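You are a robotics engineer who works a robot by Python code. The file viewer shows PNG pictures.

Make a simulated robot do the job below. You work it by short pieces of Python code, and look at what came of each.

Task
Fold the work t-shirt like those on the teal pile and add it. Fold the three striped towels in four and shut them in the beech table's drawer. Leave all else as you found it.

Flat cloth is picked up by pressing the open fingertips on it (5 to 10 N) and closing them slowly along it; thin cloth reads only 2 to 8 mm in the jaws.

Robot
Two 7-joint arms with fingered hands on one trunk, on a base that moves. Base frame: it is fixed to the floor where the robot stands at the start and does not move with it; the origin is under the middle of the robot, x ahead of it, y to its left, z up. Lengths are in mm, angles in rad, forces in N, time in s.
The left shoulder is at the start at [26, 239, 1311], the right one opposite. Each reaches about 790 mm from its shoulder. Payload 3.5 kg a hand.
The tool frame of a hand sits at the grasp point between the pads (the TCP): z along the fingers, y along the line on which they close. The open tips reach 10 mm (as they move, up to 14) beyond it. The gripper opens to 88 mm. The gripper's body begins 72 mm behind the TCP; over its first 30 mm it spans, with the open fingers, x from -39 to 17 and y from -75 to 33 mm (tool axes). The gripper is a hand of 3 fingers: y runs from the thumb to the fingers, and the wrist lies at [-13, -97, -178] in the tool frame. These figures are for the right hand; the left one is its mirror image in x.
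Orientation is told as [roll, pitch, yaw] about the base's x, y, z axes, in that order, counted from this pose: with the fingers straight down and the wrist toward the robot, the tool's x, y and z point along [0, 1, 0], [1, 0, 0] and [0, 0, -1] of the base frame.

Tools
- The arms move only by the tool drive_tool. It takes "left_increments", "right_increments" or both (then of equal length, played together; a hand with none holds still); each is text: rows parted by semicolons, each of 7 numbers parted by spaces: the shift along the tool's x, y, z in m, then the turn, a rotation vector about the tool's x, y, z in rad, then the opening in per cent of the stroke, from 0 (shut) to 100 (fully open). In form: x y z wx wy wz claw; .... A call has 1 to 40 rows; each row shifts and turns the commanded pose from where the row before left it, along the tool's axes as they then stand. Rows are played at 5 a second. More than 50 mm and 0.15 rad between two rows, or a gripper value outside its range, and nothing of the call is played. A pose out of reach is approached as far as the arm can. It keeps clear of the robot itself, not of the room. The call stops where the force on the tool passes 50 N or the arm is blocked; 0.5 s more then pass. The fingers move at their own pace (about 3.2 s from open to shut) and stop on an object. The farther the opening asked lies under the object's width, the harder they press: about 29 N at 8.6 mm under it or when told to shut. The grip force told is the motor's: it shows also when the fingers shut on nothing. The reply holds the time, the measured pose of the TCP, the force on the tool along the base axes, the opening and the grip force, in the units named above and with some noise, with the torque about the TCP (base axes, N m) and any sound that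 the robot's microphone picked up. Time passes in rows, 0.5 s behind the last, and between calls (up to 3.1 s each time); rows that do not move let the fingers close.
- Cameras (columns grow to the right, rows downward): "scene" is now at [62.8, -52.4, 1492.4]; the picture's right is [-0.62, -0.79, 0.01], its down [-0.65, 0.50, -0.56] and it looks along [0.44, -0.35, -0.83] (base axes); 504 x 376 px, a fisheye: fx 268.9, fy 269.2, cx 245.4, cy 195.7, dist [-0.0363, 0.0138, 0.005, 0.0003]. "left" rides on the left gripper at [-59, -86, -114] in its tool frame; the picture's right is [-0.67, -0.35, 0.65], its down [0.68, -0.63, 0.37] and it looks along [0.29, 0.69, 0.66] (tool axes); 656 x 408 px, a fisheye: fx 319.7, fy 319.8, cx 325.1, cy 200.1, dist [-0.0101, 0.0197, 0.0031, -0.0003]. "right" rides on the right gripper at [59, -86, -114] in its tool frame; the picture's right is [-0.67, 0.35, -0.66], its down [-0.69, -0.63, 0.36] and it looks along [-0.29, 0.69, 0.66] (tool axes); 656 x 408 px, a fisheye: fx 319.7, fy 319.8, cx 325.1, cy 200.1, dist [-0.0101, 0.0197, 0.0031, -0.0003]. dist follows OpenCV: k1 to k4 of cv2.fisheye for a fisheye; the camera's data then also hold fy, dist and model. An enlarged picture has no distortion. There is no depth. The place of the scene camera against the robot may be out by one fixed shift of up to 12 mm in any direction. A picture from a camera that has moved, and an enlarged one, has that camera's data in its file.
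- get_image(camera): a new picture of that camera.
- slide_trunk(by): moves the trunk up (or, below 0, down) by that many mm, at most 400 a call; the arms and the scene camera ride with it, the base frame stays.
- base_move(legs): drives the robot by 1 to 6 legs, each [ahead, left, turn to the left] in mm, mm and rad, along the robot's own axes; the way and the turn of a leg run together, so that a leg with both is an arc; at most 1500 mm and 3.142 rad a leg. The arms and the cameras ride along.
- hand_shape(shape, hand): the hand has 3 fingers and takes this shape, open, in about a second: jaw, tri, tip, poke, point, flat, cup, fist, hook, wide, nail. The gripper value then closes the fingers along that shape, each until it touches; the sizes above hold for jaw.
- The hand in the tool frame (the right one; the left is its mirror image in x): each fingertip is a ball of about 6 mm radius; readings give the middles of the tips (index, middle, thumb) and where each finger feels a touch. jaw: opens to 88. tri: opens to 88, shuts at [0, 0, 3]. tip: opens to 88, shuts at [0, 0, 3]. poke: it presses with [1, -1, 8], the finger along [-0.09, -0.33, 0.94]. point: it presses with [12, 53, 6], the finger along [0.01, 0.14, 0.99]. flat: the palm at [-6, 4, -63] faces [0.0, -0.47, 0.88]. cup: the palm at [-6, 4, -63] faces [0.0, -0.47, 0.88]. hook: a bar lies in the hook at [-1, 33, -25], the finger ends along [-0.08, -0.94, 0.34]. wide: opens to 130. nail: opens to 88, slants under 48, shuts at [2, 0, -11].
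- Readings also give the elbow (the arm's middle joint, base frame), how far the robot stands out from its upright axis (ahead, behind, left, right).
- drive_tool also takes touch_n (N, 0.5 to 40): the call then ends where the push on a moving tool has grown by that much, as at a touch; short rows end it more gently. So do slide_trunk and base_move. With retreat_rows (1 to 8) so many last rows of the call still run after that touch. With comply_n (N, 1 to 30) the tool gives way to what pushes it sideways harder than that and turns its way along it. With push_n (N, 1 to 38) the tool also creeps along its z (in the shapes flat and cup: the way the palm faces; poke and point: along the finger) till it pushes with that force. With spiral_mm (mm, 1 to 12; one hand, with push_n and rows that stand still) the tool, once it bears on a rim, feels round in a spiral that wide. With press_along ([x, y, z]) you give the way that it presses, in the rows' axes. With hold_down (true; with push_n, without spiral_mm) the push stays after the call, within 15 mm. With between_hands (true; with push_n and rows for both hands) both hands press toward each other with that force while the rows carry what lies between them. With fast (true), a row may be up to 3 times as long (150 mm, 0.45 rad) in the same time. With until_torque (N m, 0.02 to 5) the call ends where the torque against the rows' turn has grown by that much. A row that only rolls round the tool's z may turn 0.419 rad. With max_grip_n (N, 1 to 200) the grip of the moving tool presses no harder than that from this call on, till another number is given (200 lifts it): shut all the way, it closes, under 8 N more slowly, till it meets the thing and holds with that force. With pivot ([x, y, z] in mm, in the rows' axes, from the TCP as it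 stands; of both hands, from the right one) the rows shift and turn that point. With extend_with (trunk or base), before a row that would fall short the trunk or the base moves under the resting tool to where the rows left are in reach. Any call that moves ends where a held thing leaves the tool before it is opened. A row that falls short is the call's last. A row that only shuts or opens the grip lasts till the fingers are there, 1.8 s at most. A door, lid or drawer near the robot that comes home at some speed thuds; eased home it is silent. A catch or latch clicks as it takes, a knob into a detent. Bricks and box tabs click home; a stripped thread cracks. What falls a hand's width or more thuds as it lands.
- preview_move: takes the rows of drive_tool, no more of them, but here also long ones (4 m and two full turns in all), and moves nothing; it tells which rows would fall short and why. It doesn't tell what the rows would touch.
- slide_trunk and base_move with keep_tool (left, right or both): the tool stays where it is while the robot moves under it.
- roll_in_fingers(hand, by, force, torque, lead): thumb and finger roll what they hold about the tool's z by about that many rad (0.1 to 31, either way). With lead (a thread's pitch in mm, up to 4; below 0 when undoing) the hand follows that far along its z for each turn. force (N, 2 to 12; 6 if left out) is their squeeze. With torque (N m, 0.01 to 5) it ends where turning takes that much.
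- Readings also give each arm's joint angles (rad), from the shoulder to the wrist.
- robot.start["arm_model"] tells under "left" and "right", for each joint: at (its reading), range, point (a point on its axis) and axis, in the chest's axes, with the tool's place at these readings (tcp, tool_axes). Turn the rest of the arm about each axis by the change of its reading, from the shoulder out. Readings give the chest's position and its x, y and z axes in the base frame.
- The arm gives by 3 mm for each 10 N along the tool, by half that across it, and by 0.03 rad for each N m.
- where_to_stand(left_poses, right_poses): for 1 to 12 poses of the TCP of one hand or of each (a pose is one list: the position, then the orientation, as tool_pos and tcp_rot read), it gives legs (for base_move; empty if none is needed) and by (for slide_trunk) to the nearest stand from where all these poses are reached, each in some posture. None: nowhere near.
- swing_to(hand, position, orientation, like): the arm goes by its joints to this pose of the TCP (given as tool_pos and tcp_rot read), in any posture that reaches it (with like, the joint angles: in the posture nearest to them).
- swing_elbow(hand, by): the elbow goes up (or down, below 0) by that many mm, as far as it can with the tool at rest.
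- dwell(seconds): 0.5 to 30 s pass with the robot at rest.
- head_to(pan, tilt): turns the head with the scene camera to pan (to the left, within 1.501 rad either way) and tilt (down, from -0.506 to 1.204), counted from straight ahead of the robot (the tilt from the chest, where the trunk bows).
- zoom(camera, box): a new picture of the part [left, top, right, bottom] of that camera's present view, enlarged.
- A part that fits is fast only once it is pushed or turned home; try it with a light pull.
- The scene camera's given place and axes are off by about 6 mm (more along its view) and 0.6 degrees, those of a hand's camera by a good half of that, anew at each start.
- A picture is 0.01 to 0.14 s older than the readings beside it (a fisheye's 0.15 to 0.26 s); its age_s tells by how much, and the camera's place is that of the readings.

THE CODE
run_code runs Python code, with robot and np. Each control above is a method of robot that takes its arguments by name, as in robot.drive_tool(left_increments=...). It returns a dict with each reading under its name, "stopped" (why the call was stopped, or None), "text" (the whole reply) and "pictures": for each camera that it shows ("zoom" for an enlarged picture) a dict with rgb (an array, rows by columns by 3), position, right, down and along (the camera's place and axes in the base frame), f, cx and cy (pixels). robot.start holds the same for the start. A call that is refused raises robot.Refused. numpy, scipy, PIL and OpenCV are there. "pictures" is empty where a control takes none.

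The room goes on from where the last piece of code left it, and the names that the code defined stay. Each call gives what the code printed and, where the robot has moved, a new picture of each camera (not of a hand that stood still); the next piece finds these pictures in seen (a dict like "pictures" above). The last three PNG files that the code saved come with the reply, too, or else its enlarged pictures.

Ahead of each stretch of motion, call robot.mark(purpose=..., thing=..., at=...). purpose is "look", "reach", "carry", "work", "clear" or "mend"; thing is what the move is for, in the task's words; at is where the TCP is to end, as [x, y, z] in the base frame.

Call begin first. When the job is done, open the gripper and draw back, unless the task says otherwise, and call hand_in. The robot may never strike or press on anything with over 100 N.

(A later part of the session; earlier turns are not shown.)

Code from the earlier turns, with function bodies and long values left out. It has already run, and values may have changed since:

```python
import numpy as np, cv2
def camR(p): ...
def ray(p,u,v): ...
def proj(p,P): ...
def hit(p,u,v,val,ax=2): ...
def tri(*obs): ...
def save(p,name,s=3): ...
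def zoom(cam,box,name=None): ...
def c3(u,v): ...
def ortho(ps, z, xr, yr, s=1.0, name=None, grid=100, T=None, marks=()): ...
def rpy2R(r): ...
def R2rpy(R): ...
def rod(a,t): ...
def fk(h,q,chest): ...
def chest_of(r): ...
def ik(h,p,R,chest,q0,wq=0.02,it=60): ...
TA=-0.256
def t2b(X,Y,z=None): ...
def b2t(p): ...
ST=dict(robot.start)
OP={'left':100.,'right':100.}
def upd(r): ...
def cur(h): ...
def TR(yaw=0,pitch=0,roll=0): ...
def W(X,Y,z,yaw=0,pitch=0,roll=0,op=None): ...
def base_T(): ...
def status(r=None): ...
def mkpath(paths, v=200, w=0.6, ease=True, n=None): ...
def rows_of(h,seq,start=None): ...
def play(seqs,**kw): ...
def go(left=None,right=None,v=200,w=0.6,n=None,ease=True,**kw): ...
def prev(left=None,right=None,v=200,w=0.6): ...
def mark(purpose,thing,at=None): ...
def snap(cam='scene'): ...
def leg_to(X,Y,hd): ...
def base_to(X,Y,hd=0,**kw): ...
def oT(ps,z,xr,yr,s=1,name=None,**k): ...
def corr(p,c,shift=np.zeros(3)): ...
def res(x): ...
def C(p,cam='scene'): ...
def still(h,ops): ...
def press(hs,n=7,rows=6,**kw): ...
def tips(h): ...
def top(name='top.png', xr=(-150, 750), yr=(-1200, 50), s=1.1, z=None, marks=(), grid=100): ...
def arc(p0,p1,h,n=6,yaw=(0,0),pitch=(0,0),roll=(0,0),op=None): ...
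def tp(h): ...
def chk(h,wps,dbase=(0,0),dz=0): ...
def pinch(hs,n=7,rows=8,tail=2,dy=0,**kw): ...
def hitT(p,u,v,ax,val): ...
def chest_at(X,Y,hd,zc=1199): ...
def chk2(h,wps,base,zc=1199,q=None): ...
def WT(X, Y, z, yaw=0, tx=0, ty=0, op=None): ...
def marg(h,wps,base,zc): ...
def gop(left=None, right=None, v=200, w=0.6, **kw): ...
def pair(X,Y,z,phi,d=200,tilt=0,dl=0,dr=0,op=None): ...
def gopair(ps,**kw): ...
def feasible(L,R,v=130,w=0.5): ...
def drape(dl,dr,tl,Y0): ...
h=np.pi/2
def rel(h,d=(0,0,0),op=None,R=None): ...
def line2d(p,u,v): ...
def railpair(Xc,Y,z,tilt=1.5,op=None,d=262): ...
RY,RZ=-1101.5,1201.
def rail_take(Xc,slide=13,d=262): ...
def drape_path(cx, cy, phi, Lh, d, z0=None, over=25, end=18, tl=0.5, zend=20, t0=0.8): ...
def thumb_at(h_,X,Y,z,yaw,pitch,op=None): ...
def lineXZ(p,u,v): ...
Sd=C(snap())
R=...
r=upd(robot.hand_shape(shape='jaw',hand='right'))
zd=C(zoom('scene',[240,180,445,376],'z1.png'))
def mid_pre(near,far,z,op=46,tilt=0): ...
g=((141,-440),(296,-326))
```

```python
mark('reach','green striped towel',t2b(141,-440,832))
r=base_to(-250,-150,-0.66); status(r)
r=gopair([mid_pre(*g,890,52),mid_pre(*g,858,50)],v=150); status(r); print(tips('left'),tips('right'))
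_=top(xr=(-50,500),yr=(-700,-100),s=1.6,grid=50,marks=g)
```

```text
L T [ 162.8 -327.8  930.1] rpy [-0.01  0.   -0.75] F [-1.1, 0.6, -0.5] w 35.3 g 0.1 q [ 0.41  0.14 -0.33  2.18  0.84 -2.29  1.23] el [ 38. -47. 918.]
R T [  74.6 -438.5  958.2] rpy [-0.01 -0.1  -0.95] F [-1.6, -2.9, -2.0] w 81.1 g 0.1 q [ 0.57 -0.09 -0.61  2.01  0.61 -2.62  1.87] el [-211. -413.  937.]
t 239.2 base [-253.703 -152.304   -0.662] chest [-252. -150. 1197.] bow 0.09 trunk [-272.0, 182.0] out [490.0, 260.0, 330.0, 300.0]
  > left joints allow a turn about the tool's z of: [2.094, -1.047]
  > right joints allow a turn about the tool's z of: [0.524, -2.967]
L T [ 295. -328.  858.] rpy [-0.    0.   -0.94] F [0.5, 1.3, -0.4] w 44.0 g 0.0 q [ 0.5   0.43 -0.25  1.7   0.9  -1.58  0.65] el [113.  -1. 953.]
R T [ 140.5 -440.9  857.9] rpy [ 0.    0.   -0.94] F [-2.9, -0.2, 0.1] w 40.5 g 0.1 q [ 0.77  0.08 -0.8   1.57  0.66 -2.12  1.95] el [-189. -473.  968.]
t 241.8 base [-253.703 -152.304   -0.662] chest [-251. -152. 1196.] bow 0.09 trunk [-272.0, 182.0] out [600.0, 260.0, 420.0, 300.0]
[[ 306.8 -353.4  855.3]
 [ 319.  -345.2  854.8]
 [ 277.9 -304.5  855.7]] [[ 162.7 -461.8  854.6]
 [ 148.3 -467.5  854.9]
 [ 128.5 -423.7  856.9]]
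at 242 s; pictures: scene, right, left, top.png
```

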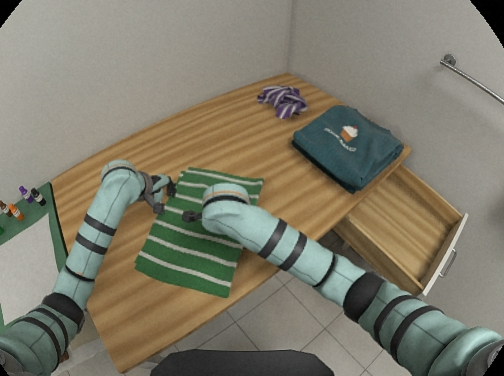

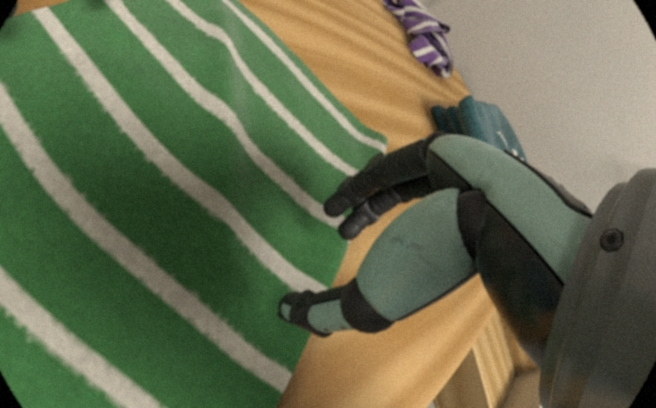

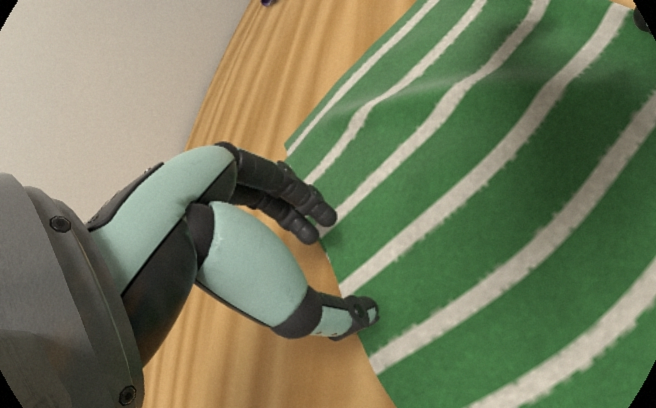

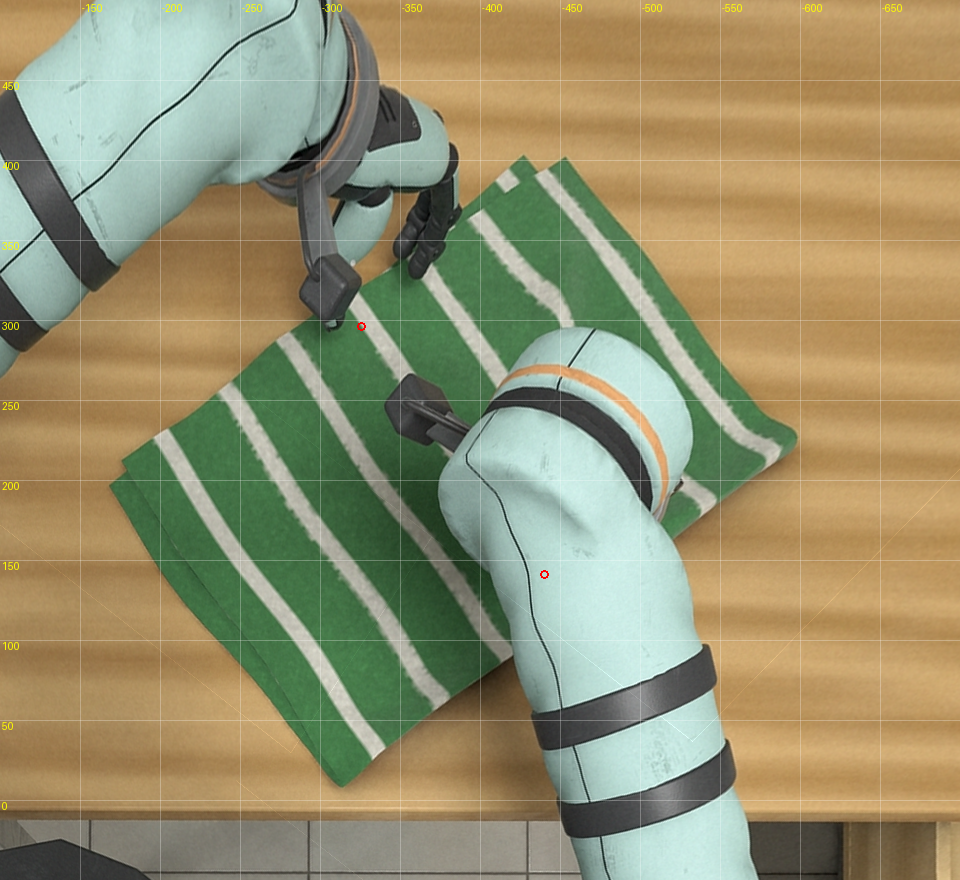

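```python
r=gopair([mid_pre(*g,838,50)],v=60)
r=press(['left','right'],7,8); status(r)
r=pinch(['left','right'],7,10,2,max_grip_n=18); status(r)
if min(ST['left_gripper_width'],ST['right_gripper_width'])>2:
    mark('work','green striped towel',t2b(150,-440,1020))
    r=gopair([pair(218,-383,880,-0.94,192,0.05),pair(215,-390,950,-0.94,194,0.2),pair(205,-405,1025,-0.92,194,0.4)],v=130); status(r)
```

```text
> left joints allow a turn about the tool's z of: [1.92, -1.222]
  > right joints allow a turn about the tool's z of: [0.524, -2.793]
L T [ 295.6 -326.2  831.2] rpy [ 0.   -0.   -0.94] F [2.2, 0.3, 6.9] w 44.1 g 0.0 q [ 0.48  0.42 -0.27  1.65  0.85 -1.46  0.59] el [107.   3. 948.]
R T [ 141.1 -440.3  831.1] rpy [ 0.   -0.   -0.94] F [-1.4, 0.3, 6.3] w 43.7 g 0.1 q [ 0.76  0.09 -0.85  1.5   0.61 -2.01  1.94] el [-192. -474.  967.]
t 245.0 base [-253.703 -152.304   -0.662] chest [-252. -151. 1196.] bow 0.09 trunk [-272.0, 182.0] out [600.0, 260.0, 420.0, 300.0]
  > left joints allow a turn about the tool's z of: [1.92, -1.222]
  > right joints allow a turn about the tool's z of: [0.524, -2.793]
L T [ 295.4 -326.9  830.1] rpy [-0.   -0.   -0.94] F [0.6, -1.3, 6.7] w 9.2 g 18.1 q [ 0.48  0.42 -0.27  1.64  0.85 -1.46  0.58] el [107.   3. 948.]
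R T [ 141.2 -440.4  829.9] rpy [ 0.   -0.   -0.94] F [-2.5, -1.2, 7.4] w 9.1 g 17.9 q [ 0.76  0.09 -0.85  1.5   0.6  -2.    1.94] el [-192. -474.  966.]
t 250.1 base [-253.799 -152.33    -0.662] chest [-253. -151. 1196.] bow 0.09 trunk [-272.0, 182.0] out [590.0, 260.0, 410.0, 300.0]
  > left joints allow a turn about the tool's z of: [4.887, -1.047]
  > right joints allow a turn about the tool's z of: [0.524, -5.934]
L T [ 282.5 -346.3 1021.9] rpy [ 0.   -0.4  -0.92] F [-0.2, -0.2, -2.9] w 6.2 g 17.9 q [ 0.55  0.45 -0.15  2.1   0.86 -1.64  0.79] el [126.  -4. 963.]
R T [ 128.8 -462.8 1021. ] rpy [-0.   -0.4  -0.92] F [-0.9, -1.1, -4.1] w 8.3 g 18.2 q [ 0.83  0.06 -0.73  1.93  0.55 -2.5   1.94] el [-172. -476.  983.]
t 252.4 base [-253.799 -152.33    -0.662] chest [-251. -152. 1196.] bow 0.09 trunk [-272.0, 182.0] out [580.0, 260.0, 420.0, 300.0]
at 252 s; pictures: scene, right, left
```

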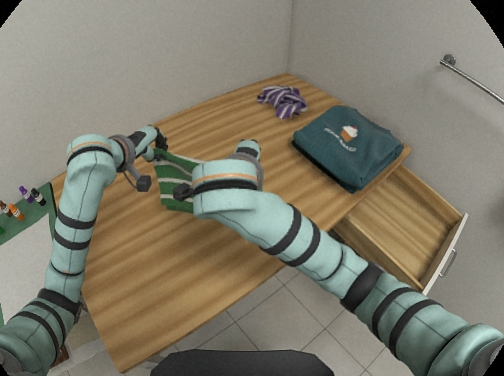

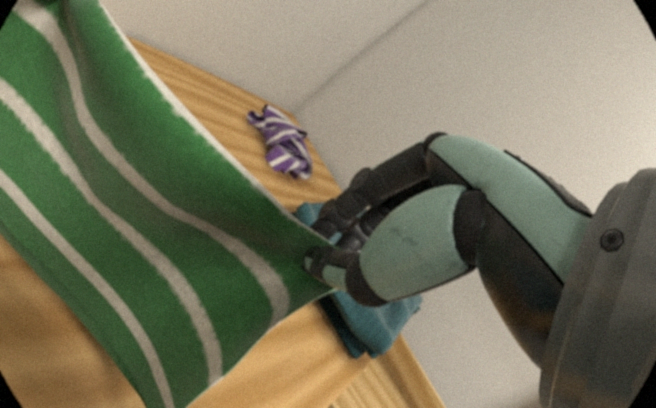

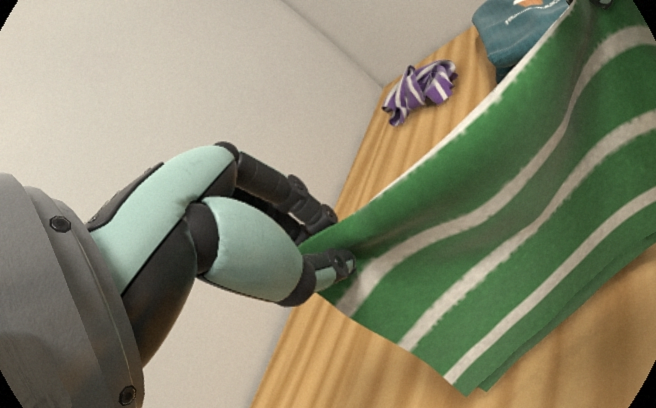

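```python
def legs_to(*targets):
    keep=ST['robot x, y, heading']; L=[]
    for X,Y,hd in targets:
        L.append(leg_to(X,Y,hd)); q=t2b(X,Y); ST['robot x, y, heading']=[q[0],q[1],TA+hd]
    ST['robot x, y, heading']=keep; return L
mark('carry','green striped towel',t2b(-265,-860,716))
r=upd(robot.base_move(legs=legs_to((-252,-200,-1.5),(-245,-432,-h)))); status(r)
DZ=695.
ps=drape_path(-168,-928,-h,174,195,z0=DZ,over=25,end=20,tl=0.25,zend=24,t0=0.4)
ok,N,t=feasible([p[0] for p in ps],[p[1] for p in ps],130); print(ok,N,t)
if ok:
    r=gopair(ps[:1],v=150); status(r)
```

```text
L T [ -48.  -970.3 1020.2] rpy [ 0.   -0.39 -1.8 ] F [1.3, 1.8, -0.7] w 6.0 g 18.5 q [ 0.55  0.45 -0.15  2.09  0.86 -1.63  0.79] el [ 116. -630.  963.]
R T [-235.7 -926.1 1020.1] rpy [-0.  -0.4 -1.8] F [-2.3, 0.9, -2.8] w 4.2 g 17.7 q [ 0.84  0.07 -0.73  1.93  0.55 -2.49  1.94] el [-437. -700.  983.]
t 256.8 base [-237.247 -432.778   -1.54 ] chest [-237. -435. 1196.] bow 0.09 trunk [-272.0, 182.0] out [580.0, 250.0, 420.0, 300.0]
True 19 every row is in reach
  > left joints allow a turn about the tool's z of: [2.443, -0.873]
  > right joints allow a turn about the tool's z of: [1.571, -1.222]
L T [  -71.1 -1051.3   890.5] rpy [-0.   -0.4  -1.57] F [0.2, 0.7, 0.4] w 6.0 g 17.8 q [ 0.57  0.25 -0.31  1.57  0.24 -1.14  0.85] el [  56. -636.  946.]
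R T [ -265.4 -1050.7   889.9] rpy [-0.   -0.4  -1.57] F [-1.5, 1.0, -1.5] w 4.2 g 17.9 q [ 1.    0.43 -1.06  1.45  0.38 -1.39  1.75] el [-525. -743. 1040.]
t 259.5 base [-237.272 -432.681   -1.54 ] chest [-238. -433. 1197.] bow 0.09 trunk [-272.0, 182.0] out [660.0, 250.0, 360.0, 360.0]
at 259 s; pictures: scene, right, left
```

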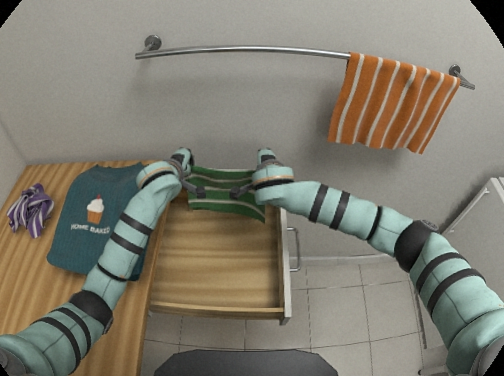

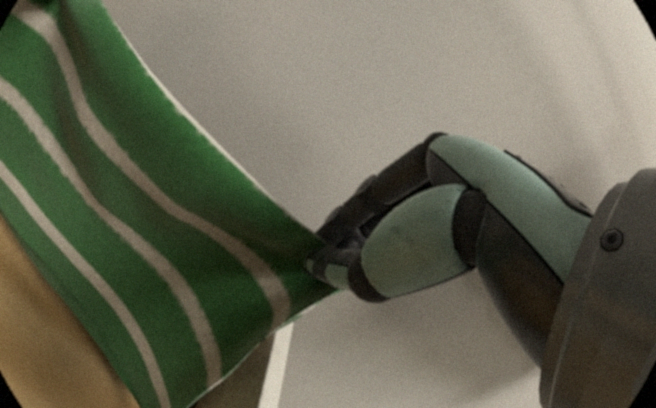

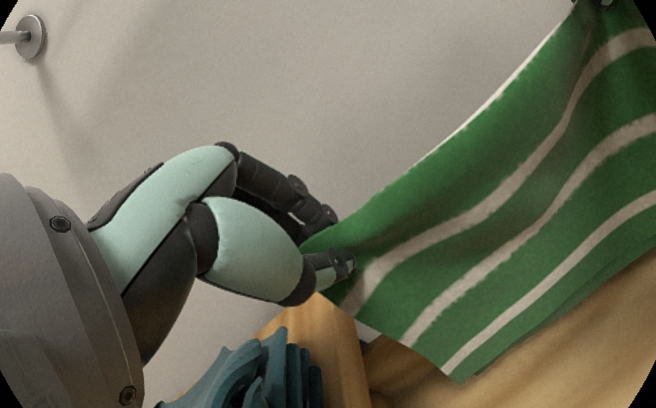

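```python
r=gopair(ps[1:],v=110); status(r)
_=top(xr=(-400,100),yr=(-1180,-650),s=1.8,z=DZ+5,grid=50)
```

```text
> left joints allow a turn about the tool's z of: [5.585, -0.524]
  > right joints allow a turn about the tool's z of: [0.873, -4.189]
L T [ -69.7 -861.   718.5] rpy [ 0.   -0.26 -1.57] F [-1.7, -1.1, 1.2] w 6.0 g 17.8 q [ 0.01  0.25 -0.46  1.75 -0.1  -0.92  0.93] el [  66. -464.  898.]
R T [-265.3 -861.   719.4] rpy [ 0.   -0.25 -1.57] F [-1.4, -0.3, -0.1] w 4.3 g 17.6 q [ 0.58  0.39 -1.26  1.61  0.09 -1.5   2.  ] el [-544. -640.  944.]
t 264.4 base [-237.272 -432.681   -1.54 ] chest [-238. -431. 1197.] bow 0.09 trunk [-272.0, 182.0] out [470.0, 250.0, 370.0, 370.0]
at 264 s; pictures: scene, right, left, top.png
```

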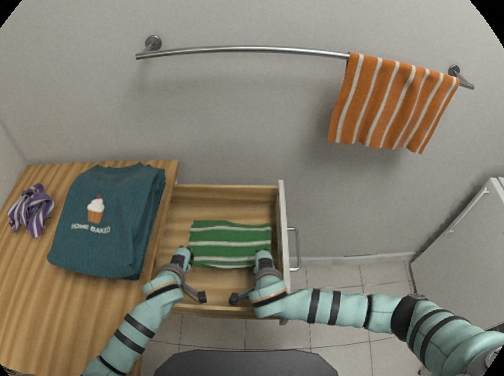

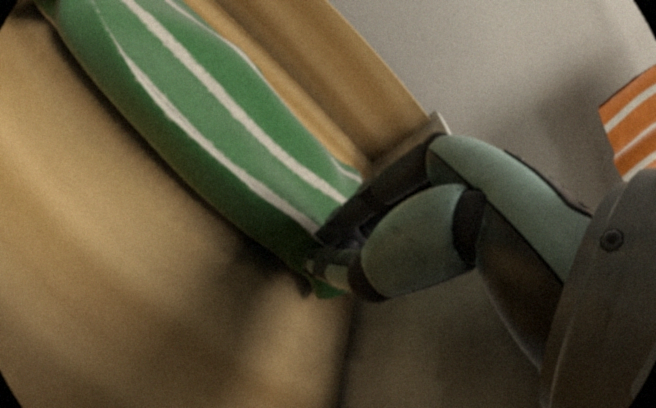

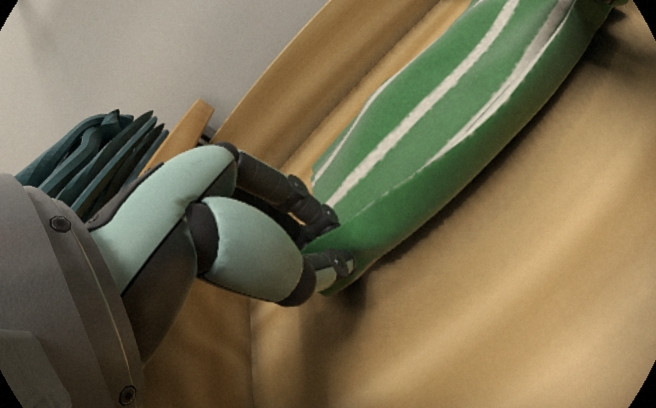

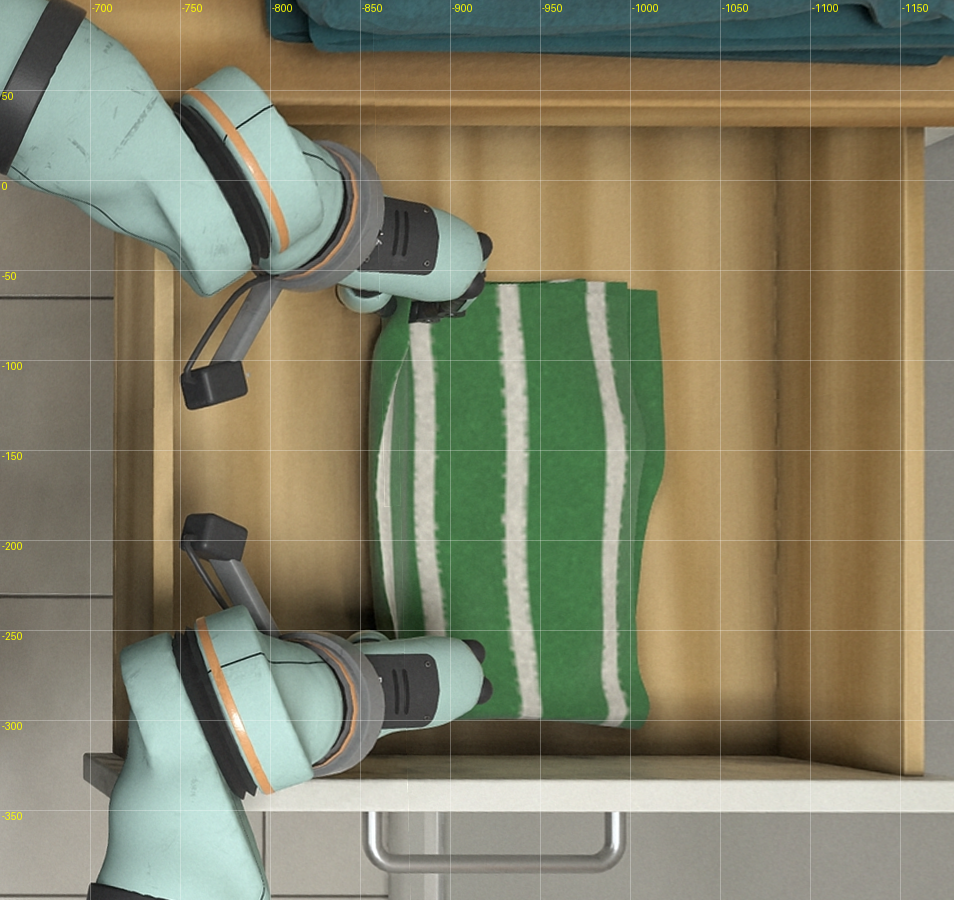

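```python
mark('clear','green striped towel',t2b(-270,-880,930))
r=go([rel('left',(0,4,0),32)],[rel('right',(0,4,0),32)],n=5)
r=gopair([pair(-168,-858,760,-h,195,0.25,op=40),pair(-180,-880,900,-h,220,0.4,op=46),pair(-225,-935,1120,-h,270,0.85,op=46)],v=230); status(r)
_=top('z1.png',xr=(-400,100),yr=(-1180,-650),s=1.8,z=DZ+5,grid=50)
mark('reach','orange striped towel',t2b(-738,-1097,1198))
r=upd(robot.slide_trunk(by=110))
r=base_to(-603,-478,-h); status(r)
```

```text
> left joints allow a turn about the tool's z of: [5.76, -0.524]
  > right joints allow a turn about the tool's z of: [1.396, -6.283]
L T [ -91.6 -936.  1119.7] rpy [-0.   -0.84 -1.57] F [0.5, -0.9, -3.0] w 38.6 g 0.1 q [ 0.52  0.23 -0.31  2.36  0.18 -1.58  0.93] el [  50. -622.  937.]
R T [-359.6 -936.1 1119.7] rpy [ 0.   -0.85 -1.57] F [-4.7, 0.0, -3.1] w 39.3 g 0.1 q [ 0.81  0.75 -0.71  2.4   0.38 -1.92  1.72] el [-630. -700. 1045.]
t 269.3 base [-237.272 -432.681   -1.54 ] chest [-238. -432. 1196.] bow 0.09 trunk [-272.0, 182.0] out [540.0, 250.0, 350.0, 470.0]
L T [-478.3 -984.3 1229.8] rpy [ 0.   -0.84 -1.61] F [2.6, -1.3, -2.0] w 38.6 g 0.0 q [ 0.4  -0.12 -0.15  2.26  0.1  -1.36  0.49] el [-417. -627. 1040.]
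R T [-746.4 -974.  1229.9] rpy [ 0.   -0.85 -1.61] F [-3.7, -0.2, -3.7] w 39.3 g 0.0 q [ 0.43  0.08 -0.29  2.29  0.05 -1.5   0.81] el [-853. -640. 1044.]
t 274.9 base [-606.237 -474.78    -1.578] chest [-607. -452. 1308.] bow 0.02 trunk [-382.0, 72.0] out [540.0, 250.0, 300.0, 310.0]
at 275 s; pictures: scene, right, left, z1.png
```

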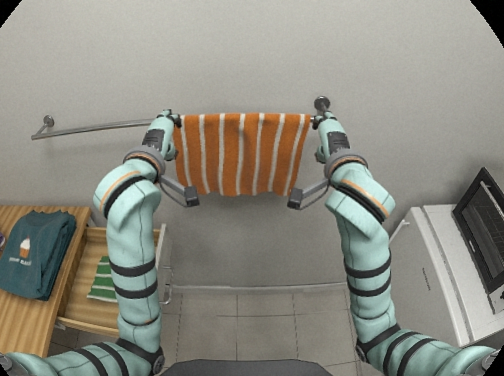

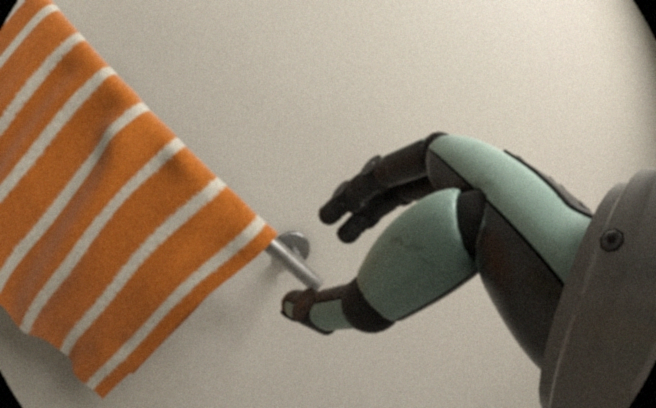

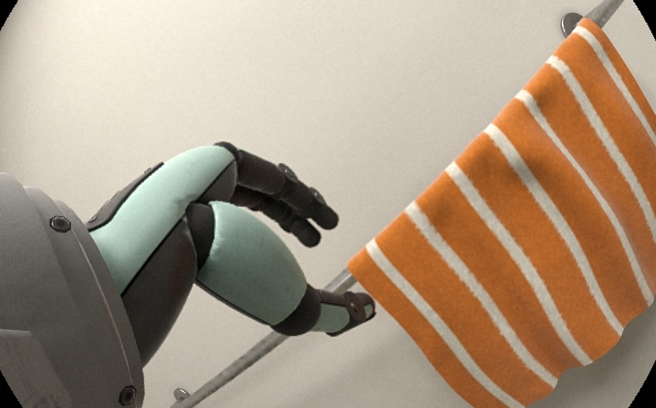

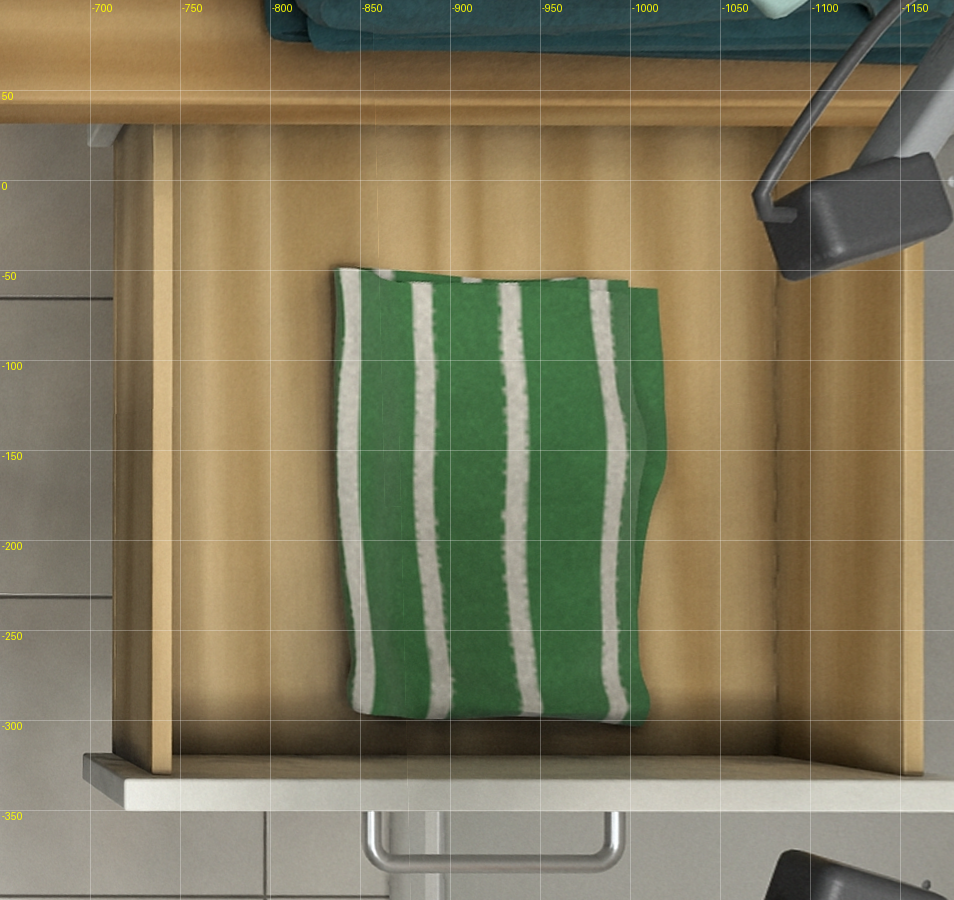

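```python
S8=C(seen['scene']); L8=C(seen['left'],'left'); R8=C(seen['right'],'right')
zr=C(zoom('right',[40,290,190,408],'z1.png'),'right'); zs=C(zoom('scene',[165,100,325,210],'z2.png'))
print('right edge',hitT(R8,275,234,1,RY+3),hitT(L8,588,20,1,RY+3),'left edge',hitT(L8,349,265,1,RY+3),hitT(R8,22,0,1,RY+3))
for o in[(R8,292,263),(R8,310,280),(L8,338,285),(L8,240,366),(L8,605,10)]:
    n,bb=line2d(*o); print('rail miss',round(n@[RY,RZ]-bb,1))
for Y in(-1085,-1095,-1105,-1115): print(Y,'front',hitT(R8,103,398,1,Y).round(),'back',hitT(R8,133,374,1,Y).round())
```

```text
right edge [ -760.043 -1098.5    1211.383] [ -758.365 -1098.5    1207.447] left edge [ -439.676 -1098.5    1210.333] [ -427.983 -1098.5    1192.475]
rail miss 0.8
rail miss -0.3
rail miss 2.1
rail miss 1.5
rail miss -0.5
-1085 front [ -743. -1085.   954.] back [ -749. -1085.  1011.]
-1095 front [ -745. -1095.   943.] back [ -752. -1095.  1002.]
-1105 front [ -747. -1105.   931.] back [ -755. -1105.   993.]
-1115 front [ -750. -1115.   920.] back [ -757. -1115.   984.]
at 275 s; pictures: z1.png, z2.png
```

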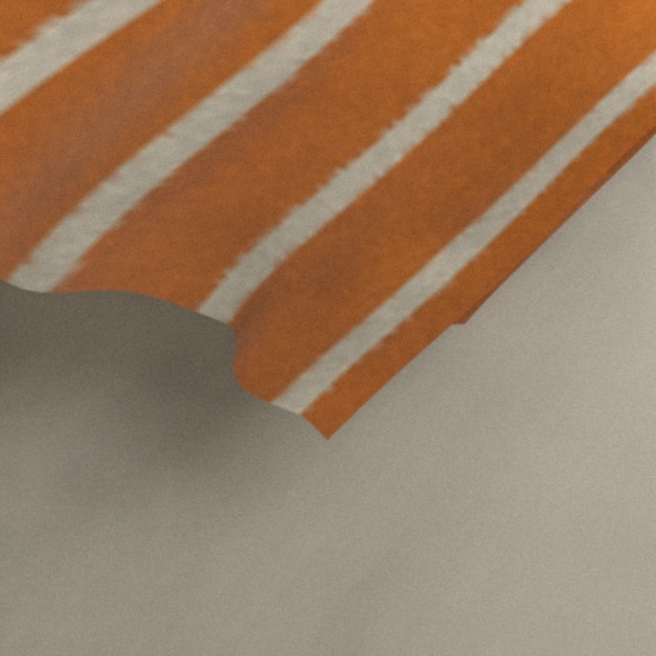

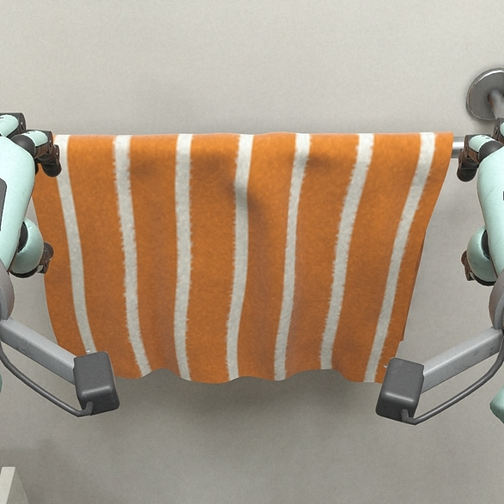

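```python
Xc=-599
r=gopair([railpair(Xc,-1040,1212,1.3,46,258),railpair(Xc,-1075,1200,1.5,46,256),railpair(Xc,-1093,1198,1.5,46,256)],v=90); status(r)
r=rail_take(Xc,slide=8,d=256)
```

```text
> left joints allow a turn about the tool's z of: [6.283, -0.873]
  > right joints allow a turn about the tool's z of: [0.873, -6.283]
L T [ -468.7 -1092.9  1197.7] rpy [ 0.   -1.5  -1.57] F [0.4, -0.8, -1.0] w 38.6 g 0.1 q [ 0.47  0.22 -0.37  1.56 -1.63 -0.63  2.11] el [-325. -658. 1055.]
R T [ -725.3 -1092.2  1198.4] rpy [-0.06 -1.5  -1.51] F [-5.8, -1.0, -4.5] w 39.5 g 0.1 q [ 0.53  0.25 -0.48  1.52 -1.52 -0.75  2.12] el [-893. -669. 1066.]
t 277.2 base [-606.237 -474.78    -1.578] chest [-605. -453. 1308.] bow 0.02 trunk [-382.0, 72.0] out [630.0, 250.0, 350.0, 360.0]
  > left joints allow a turn about the tool's z of: [4.887, -0.873]
  > right joints allow a turn about the tool's z of: [0.873, -2.793]
L T [ -471.7 -1099.5  1187.3] rpy [ 0.   -1.51 -1.57] F [1.3, 0.5, 2.9] w 41.0 g 0.2 q [ 0.5   0.22 -0.39  1.49 -1.68 -0.69  2.22] el [-325. -664. 1059.]
R T [ -726.7 -1100.2  1186.3] rpy [ 0.06 -1.5  -1.63] F [-6.6, -1.2, -1.1] w 41.4 g 0.0 q [ 0.55  0.25 -0.49  1.46 -1.56 -0.77  2.2 ] el [-891. -674. 1068.]
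t 278.8 base [-606.237 -474.78    -1.578] chest [-605. -452. 1308.] bow 0.02 trunk [-382.0, 72.0] out [640.0, 250.0, 350.0, 360.0]
[[ -477.  -1104.6  1213.8]
 [ -462.7 -1104.1  1213.9]
 [ -471.1 -1099.8  1160. ]] [[ -722.1 -1106.3  1213.8]
 [ -736.5 -1106.4  1214.1]
 [ -728.  -1100.6  1159.3]]
  > left joints allow a turn about the tool's z of: [0.698, -0.873]
  > right joints allow a turn about the tool's z of: [0.873, -2.793]
L T [ -471.1 -1100.5  1198.6] rpy [ 0.   -1.5  -1.58] F [1.8, -0.2, -2.7] w 22.3 g 9.0 q [ 0.5   0.22 -0.37  1.52 -1.64 -0.63  2.14] el [-326. -665. 1059.]
R T [ -727.1 -1100.9  1199.2] rpy [-0.06 -1.5  -1.51] F [-5.3, -0.9, -6.7] w 21.6 g 8.8 q [ 0.56  0.25 -0.48  1.49 -1.53 -0.74  2.14] el [-892. -675. 1070.]
t 280.5 base [-606.14  -474.754   -1.578] chest [-605. -453. 1308.] bow 0.02 trunk [-382.0, 72.0] out [640.0, 250.0, 350.0, 360.0]
[[ -476.6 -1103.3  1213.3]
 [ -462.4 -1104.   1214.9]
 [ -471.9 -1100.7  1187.2]] [[ -722.3 -1105.2  1213.8]
 [ -735.9 -1104.2  1213.4]
 [ -726.1 -1101.5  1185.5]]
  > left joints allow a turn about the tool's z of: [6.283, -0.698]
  > right joints allow a turn about the tool's z of: [0.873, -6.283]
L T [ -470.8 -1079.2  1202.2] rpy [ 0.   -1.5  -1.58] F [-0.4, -3.5, -1.8] w 8.8 g 8.9 q [ 0.44  0.21 -0.36  1.63 -1.6  -0.61  2.04] el [-325. -647. 1049.]
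R T [ -727.6 -1077.4  1202.9] rpy [ 0.05 -1.5  -1.62] F [-7.3, -2.7, -4.3] w 10.2 g 9.4 q [ 0.49  0.25 -0.47  1.61 -1.49 -0.73  2.05] el [-895. -657. 1058.]
t 284.6 base [-606.237 -474.78    -1.578] chest [-605. -453. 1308.] bow 0.02 trunk [-382.0, 72.0] out [610.0, 250.0, 350.0, 360.0]
[[ -475.9 -1081.6  1209.9]
 [ -462.3 -1083.   1212. ]
 [ -472.2 -1079.9  1198.4]] [[ -722.1 -1080.   1211.3]
 [ -736.5 -1080.6  1212.6]
 [ -727.7 -1076.9  1198.9]]
at 285 s; pictures: scene, right, left
```

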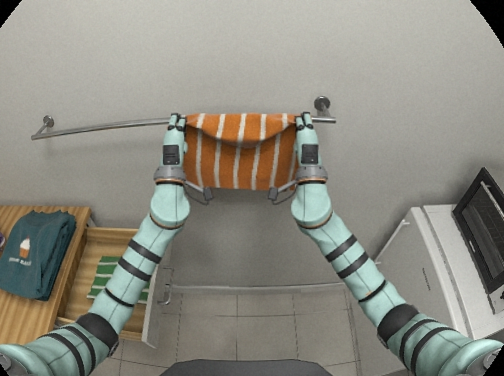

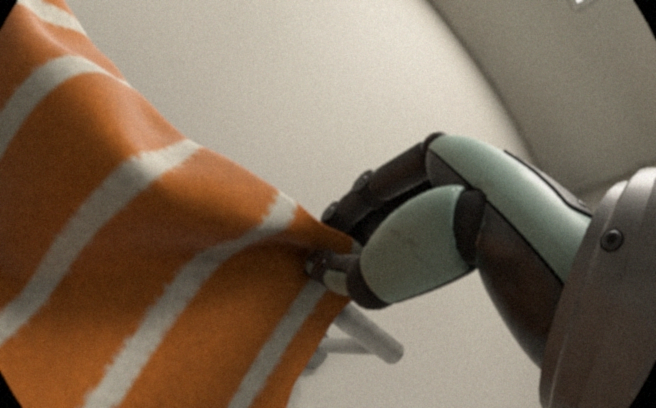

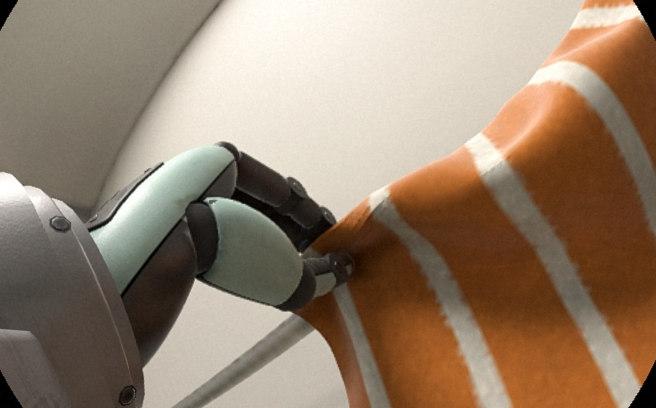

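```python
mark('carry','orange striped towel',t2b(215,-540,842))
r=gopair([railpair(-600,-1050,1235,1.3,0,268),railpair(-602,-990,1280,0.9,0,278)],v=110,max_grip_n=16); status(r)
r=upd(robot.base_move(legs=legs_to((-605,-305,-1.578),(-480,-330,0.0),(-272,-450,0.42)))); status(r)
r=upd(robot.slide_trunk(by=-110)); status(r)
ps=drape_path(222,-362,0.65,245,284)
ok,N,t=feasible([p[0] for p in ps],[p[1] for p in ps],150); print(ok,N,t)
if ok:
    r=gopair(ps,v=150); status(r)
    _=top(xr=(-50,500),yr=(-750,-50),s=1.6,grid=50)
```

```text
> left joints allow a turn about the tool's z of: [5.411, -0.698]
  > right joints allow a turn about the tool's z of: [0.698, -5.411]
L T [-463.4 -989.1 1279. ] rpy [ 0.   -0.91 -1.57] F [-0.4, -1.1, -1.4] w 4.9 g 15.7 q [ 0.58  0.22 -0.26  2.29  0.2  -1.58  0.92] el [-327. -687. 1075.]
R T [-741.  -990.  1280.7] rpy [-0.01 -0.9  -1.56] F [-4.9, -2.0, -3.8] w 5.5 g 15.7 q [ 0.61  0.22 -0.28  2.26  0.2  -1.59  0.93] el [-883. -690. 1079.]
t 287.1 base [-606.237 -474.78    -1.578] chest [-605. -453. 1308.] bow 0.02 trunk [-382.0, 72.0] out [530.0, 250.0, 340.0, 340.0]
L T [ 140.  -128.9 1278.5] rpy [ 0.   -0.9   0.41] F [0.8, 0.9, -0.8] w 4.8 g 15.7 q [ 0.58  0.22 -0.26  2.29  0.2  -1.59  0.92] el [-193. -124. 1075.]
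R T [ 251.8 -383.3 1279.9] rpy [-0.01 -0.9   0.42] F [3.6, -3.0, -3.3] w 5.5 g 15.8 q [ 0.61  0.21 -0.28  2.26  0.2  -1.6   0.93] el [  31. -632. 1080.]
t 294.4 base [-274.44  -464.841    0.4  ] chest [-295. -473. 1308.] bow 0.02 trunk [-382.0, 72.0] out [540.0, 260.0, 340.0, 340.0]
L T [ 137.9 -129.2 1170.7] rpy [ 0.   -0.91  0.41] F [2.0, -1.3, -2.7] w 4.8 g 16.5 q [ 0.57 -0.22 -0.05  2.37  0.1  -1.5   0.4 ] el [-160. -246.  943.]
R T [ 250.  -383.7 1171.9] rpy [-0.01 -0.89  0.42] F [3.5, -3.1, -4.2] w 5.5 g 16.0 q [ 0.67  0.21 -0.27  2.35  0.23 -1.7   0.95] el [  49. -620.  962.]
t 296.2 base [-274.562 -464.769    0.4  ] chest [-276. -464. 1196.] bow 0.09 trunk [-272.0, 182.0] out [530.0, 260.0, 310.0, 340.0]
True 21 every row is in reach
  > left joints allow a turn about the tool's z of: [6.283, -0.349]
  > right joints allow a turn about the tool's z of: [0.873, -4.712]
L T [  52.8 -313.6  840.2] rpy [ 0.   -0.5   0.64] F [0.7, -1.5, 0.0] w 4.8 g 16.0 q [ 0.14  0.07 -1.06  1.91 -0.44 -1.84  1.79] el [-304. -221.  893.]
R T [ 226.  -538.8  840. ] rpy [ 0.   -0.5   0.65] F [0.5, 0.8, -1.1] w 5.3 g 15.7 q [-0.13  0.7  -0.23  2.08  0.38 -0.59  0.56] el [-105. -856.  960.]
t 300.9 base [-274.562 -464.769    0.4  ] chest [-277. -466. 1197.] bow 0.09 trunk [-272.0, 182.0] out [460.0, 260.0, 300.0, 500.0]
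at 301 s; pictures: scene, right, left, top.png
```

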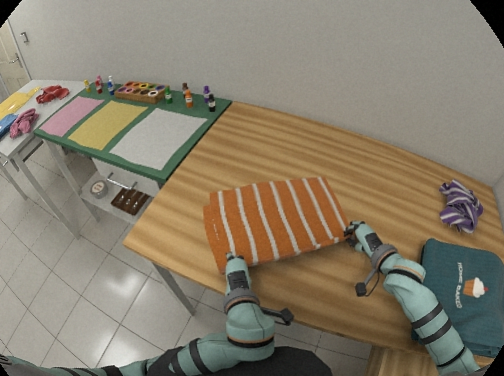

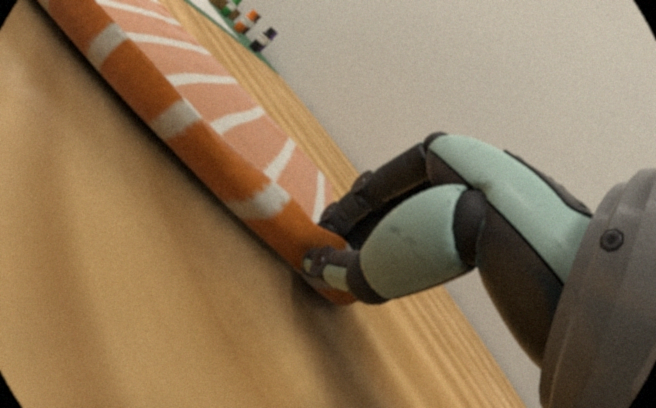

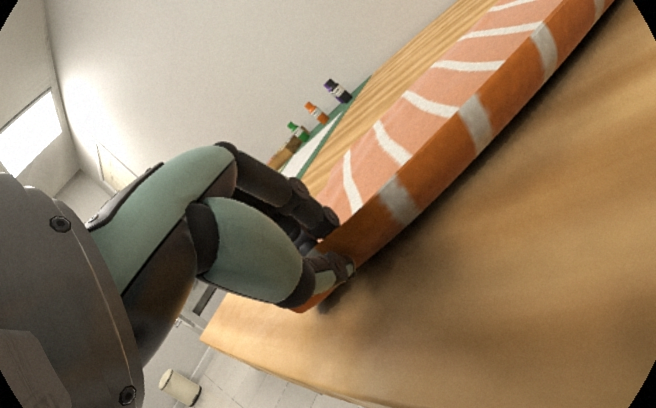

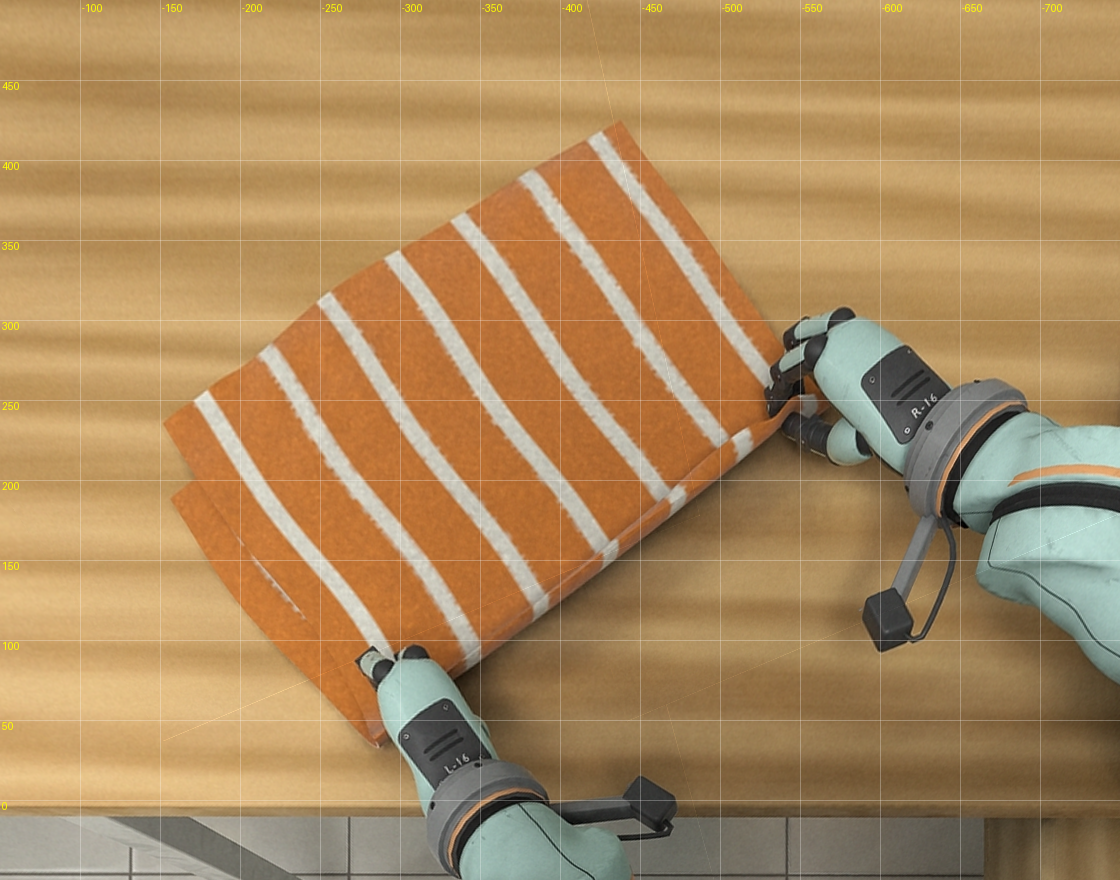

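```python
mark('clear','orange striped towel',t2b(380,-480,900))
f=np.array([np.cos(.65),np.sin(.65),0])
r=go([rel('left',-f*6+[0,0,1],32)],[rel('right',-f*6+[0,0,1],32)],n=5)
L=[rel('left',-f*12+[0,0,30],40),W(150,-140,905,0.2,-0.2,op=36)]; R=[rel('right',-f*12+[0,0,30],40),W(380,-500,905,0.8,-0.3,op=36)]
r=gop(L,R,v=160); status(r)
_=top(xr=(-50,500),yr=(-750,-50),s=1.6,grid=50)
```

```text
> left joints allow a turn about the tool's z of: [4.887, -1.047]
  > right joints allow a turn about the tool's z of: [2.793, -2.269]
L T [ 150.1 -140.5  903.5] rpy [-0.01 -0.2   0.21] F [-1.9, 1.1, -1.4] w 32.2 g 0.1 q [ 0.49  0.44 -0.43  1.96  0.66 -1.56  0.99] el [-236.  -75.  949.]
R T [ 379.9 -500.1  905.1] rpy [-0.  -0.3  0.8] F [-0.2, 0.1, -1.6] w 32.3 g 0.0 q [ 0.57  0.96 -0.5   1.6   1.16 -0.78  0.32] el [  80. -815. 1050.]
t 306.6 base [-274.562 -464.769    0.4  ] chest [-276. -465. 1197.] bow 0.09 trunk [-272.0, 182.0] out [640.0, 260.0, 410.0, 540.0]
at 307 s; pictures: scene, right, left, top.png
```

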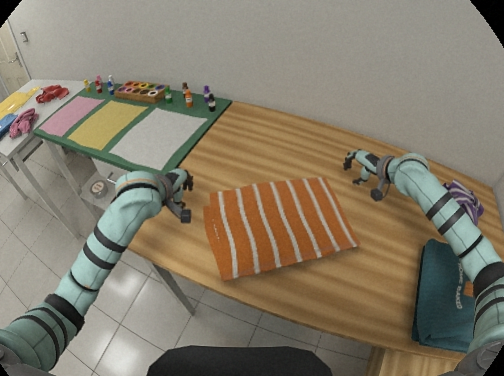

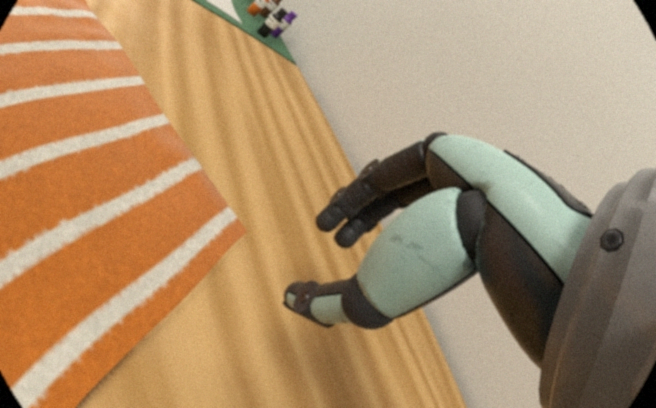

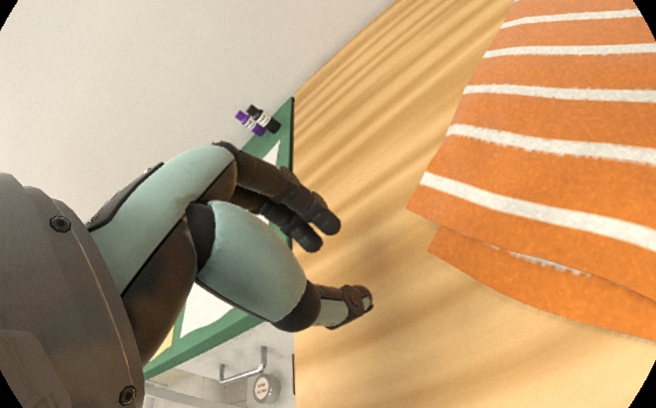

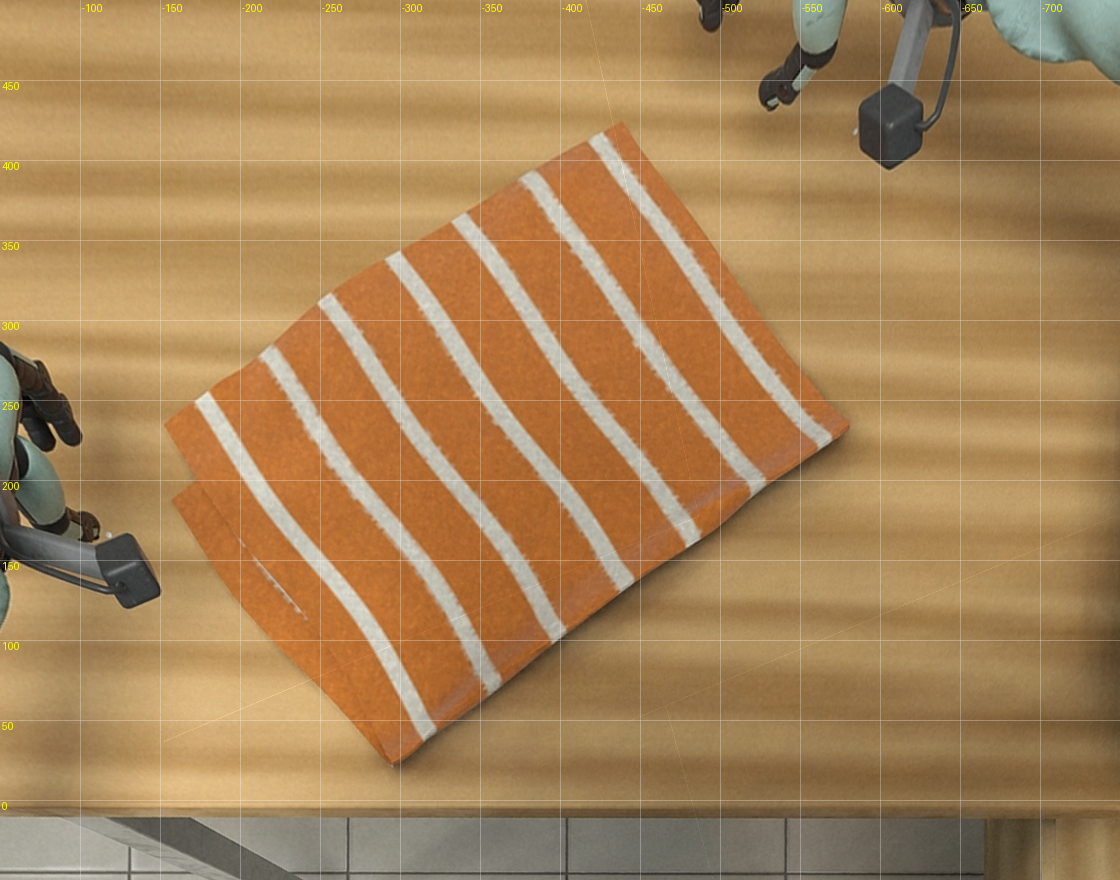

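```python
def span(th,fi,z):
    th=np.array(th,float); fi=np.array(fi,float); d=fi-th; M=(th+fi)/2
    return W(M[0],M[1],z,np.arctan2(d[1],d[0]),0,op=(np.linalg.norm(d)-12)/0.88)
mark('mend','orange striped towel',t2b(212,-170,830))
r=gop([span((163,-186),(240,-176),870),span((163,-186),(240,-176),836)],None,v=70)
r=press(['left'],5,6); status(r); print(tips('left'))
```

```text
> left joints allow a turn about the tool's z of: [1.745, -1.222]
L T [ 201.5 -180.5  830.4] rpy [ 0.01 -0.    0.12] F [-0.9, 0.3, 3.2] w 65.9 g 0.0 q [ 0.66  0.29 -0.54  1.52  0.7  -1.46  0.87] el [-173. -107.  963.]
R T [ 379.8 -500.3  905. ] rpy [-0.  -0.3  0.8] F [-0.6, 0.3, -1.3] w 32.3 g 0.1 q [ 0.57  0.96 -0.5   1.6   1.16 -0.78  0.32] el [  80. -815. 1050.]
t 310.7 base [-274.562 -464.769    0.4  ] chest [-276. -465. 1197.] bow 0.09 trunk [-272.0, 182.0] out [640.0, 260.0, 360.0, 540.0]
[[ 240.8 -180.6  826.8]
 [ 238.4 -166.8  827.3]
 [ 162.9 -185.1  826.8]]
at 311 s; pictures: scene, left
```

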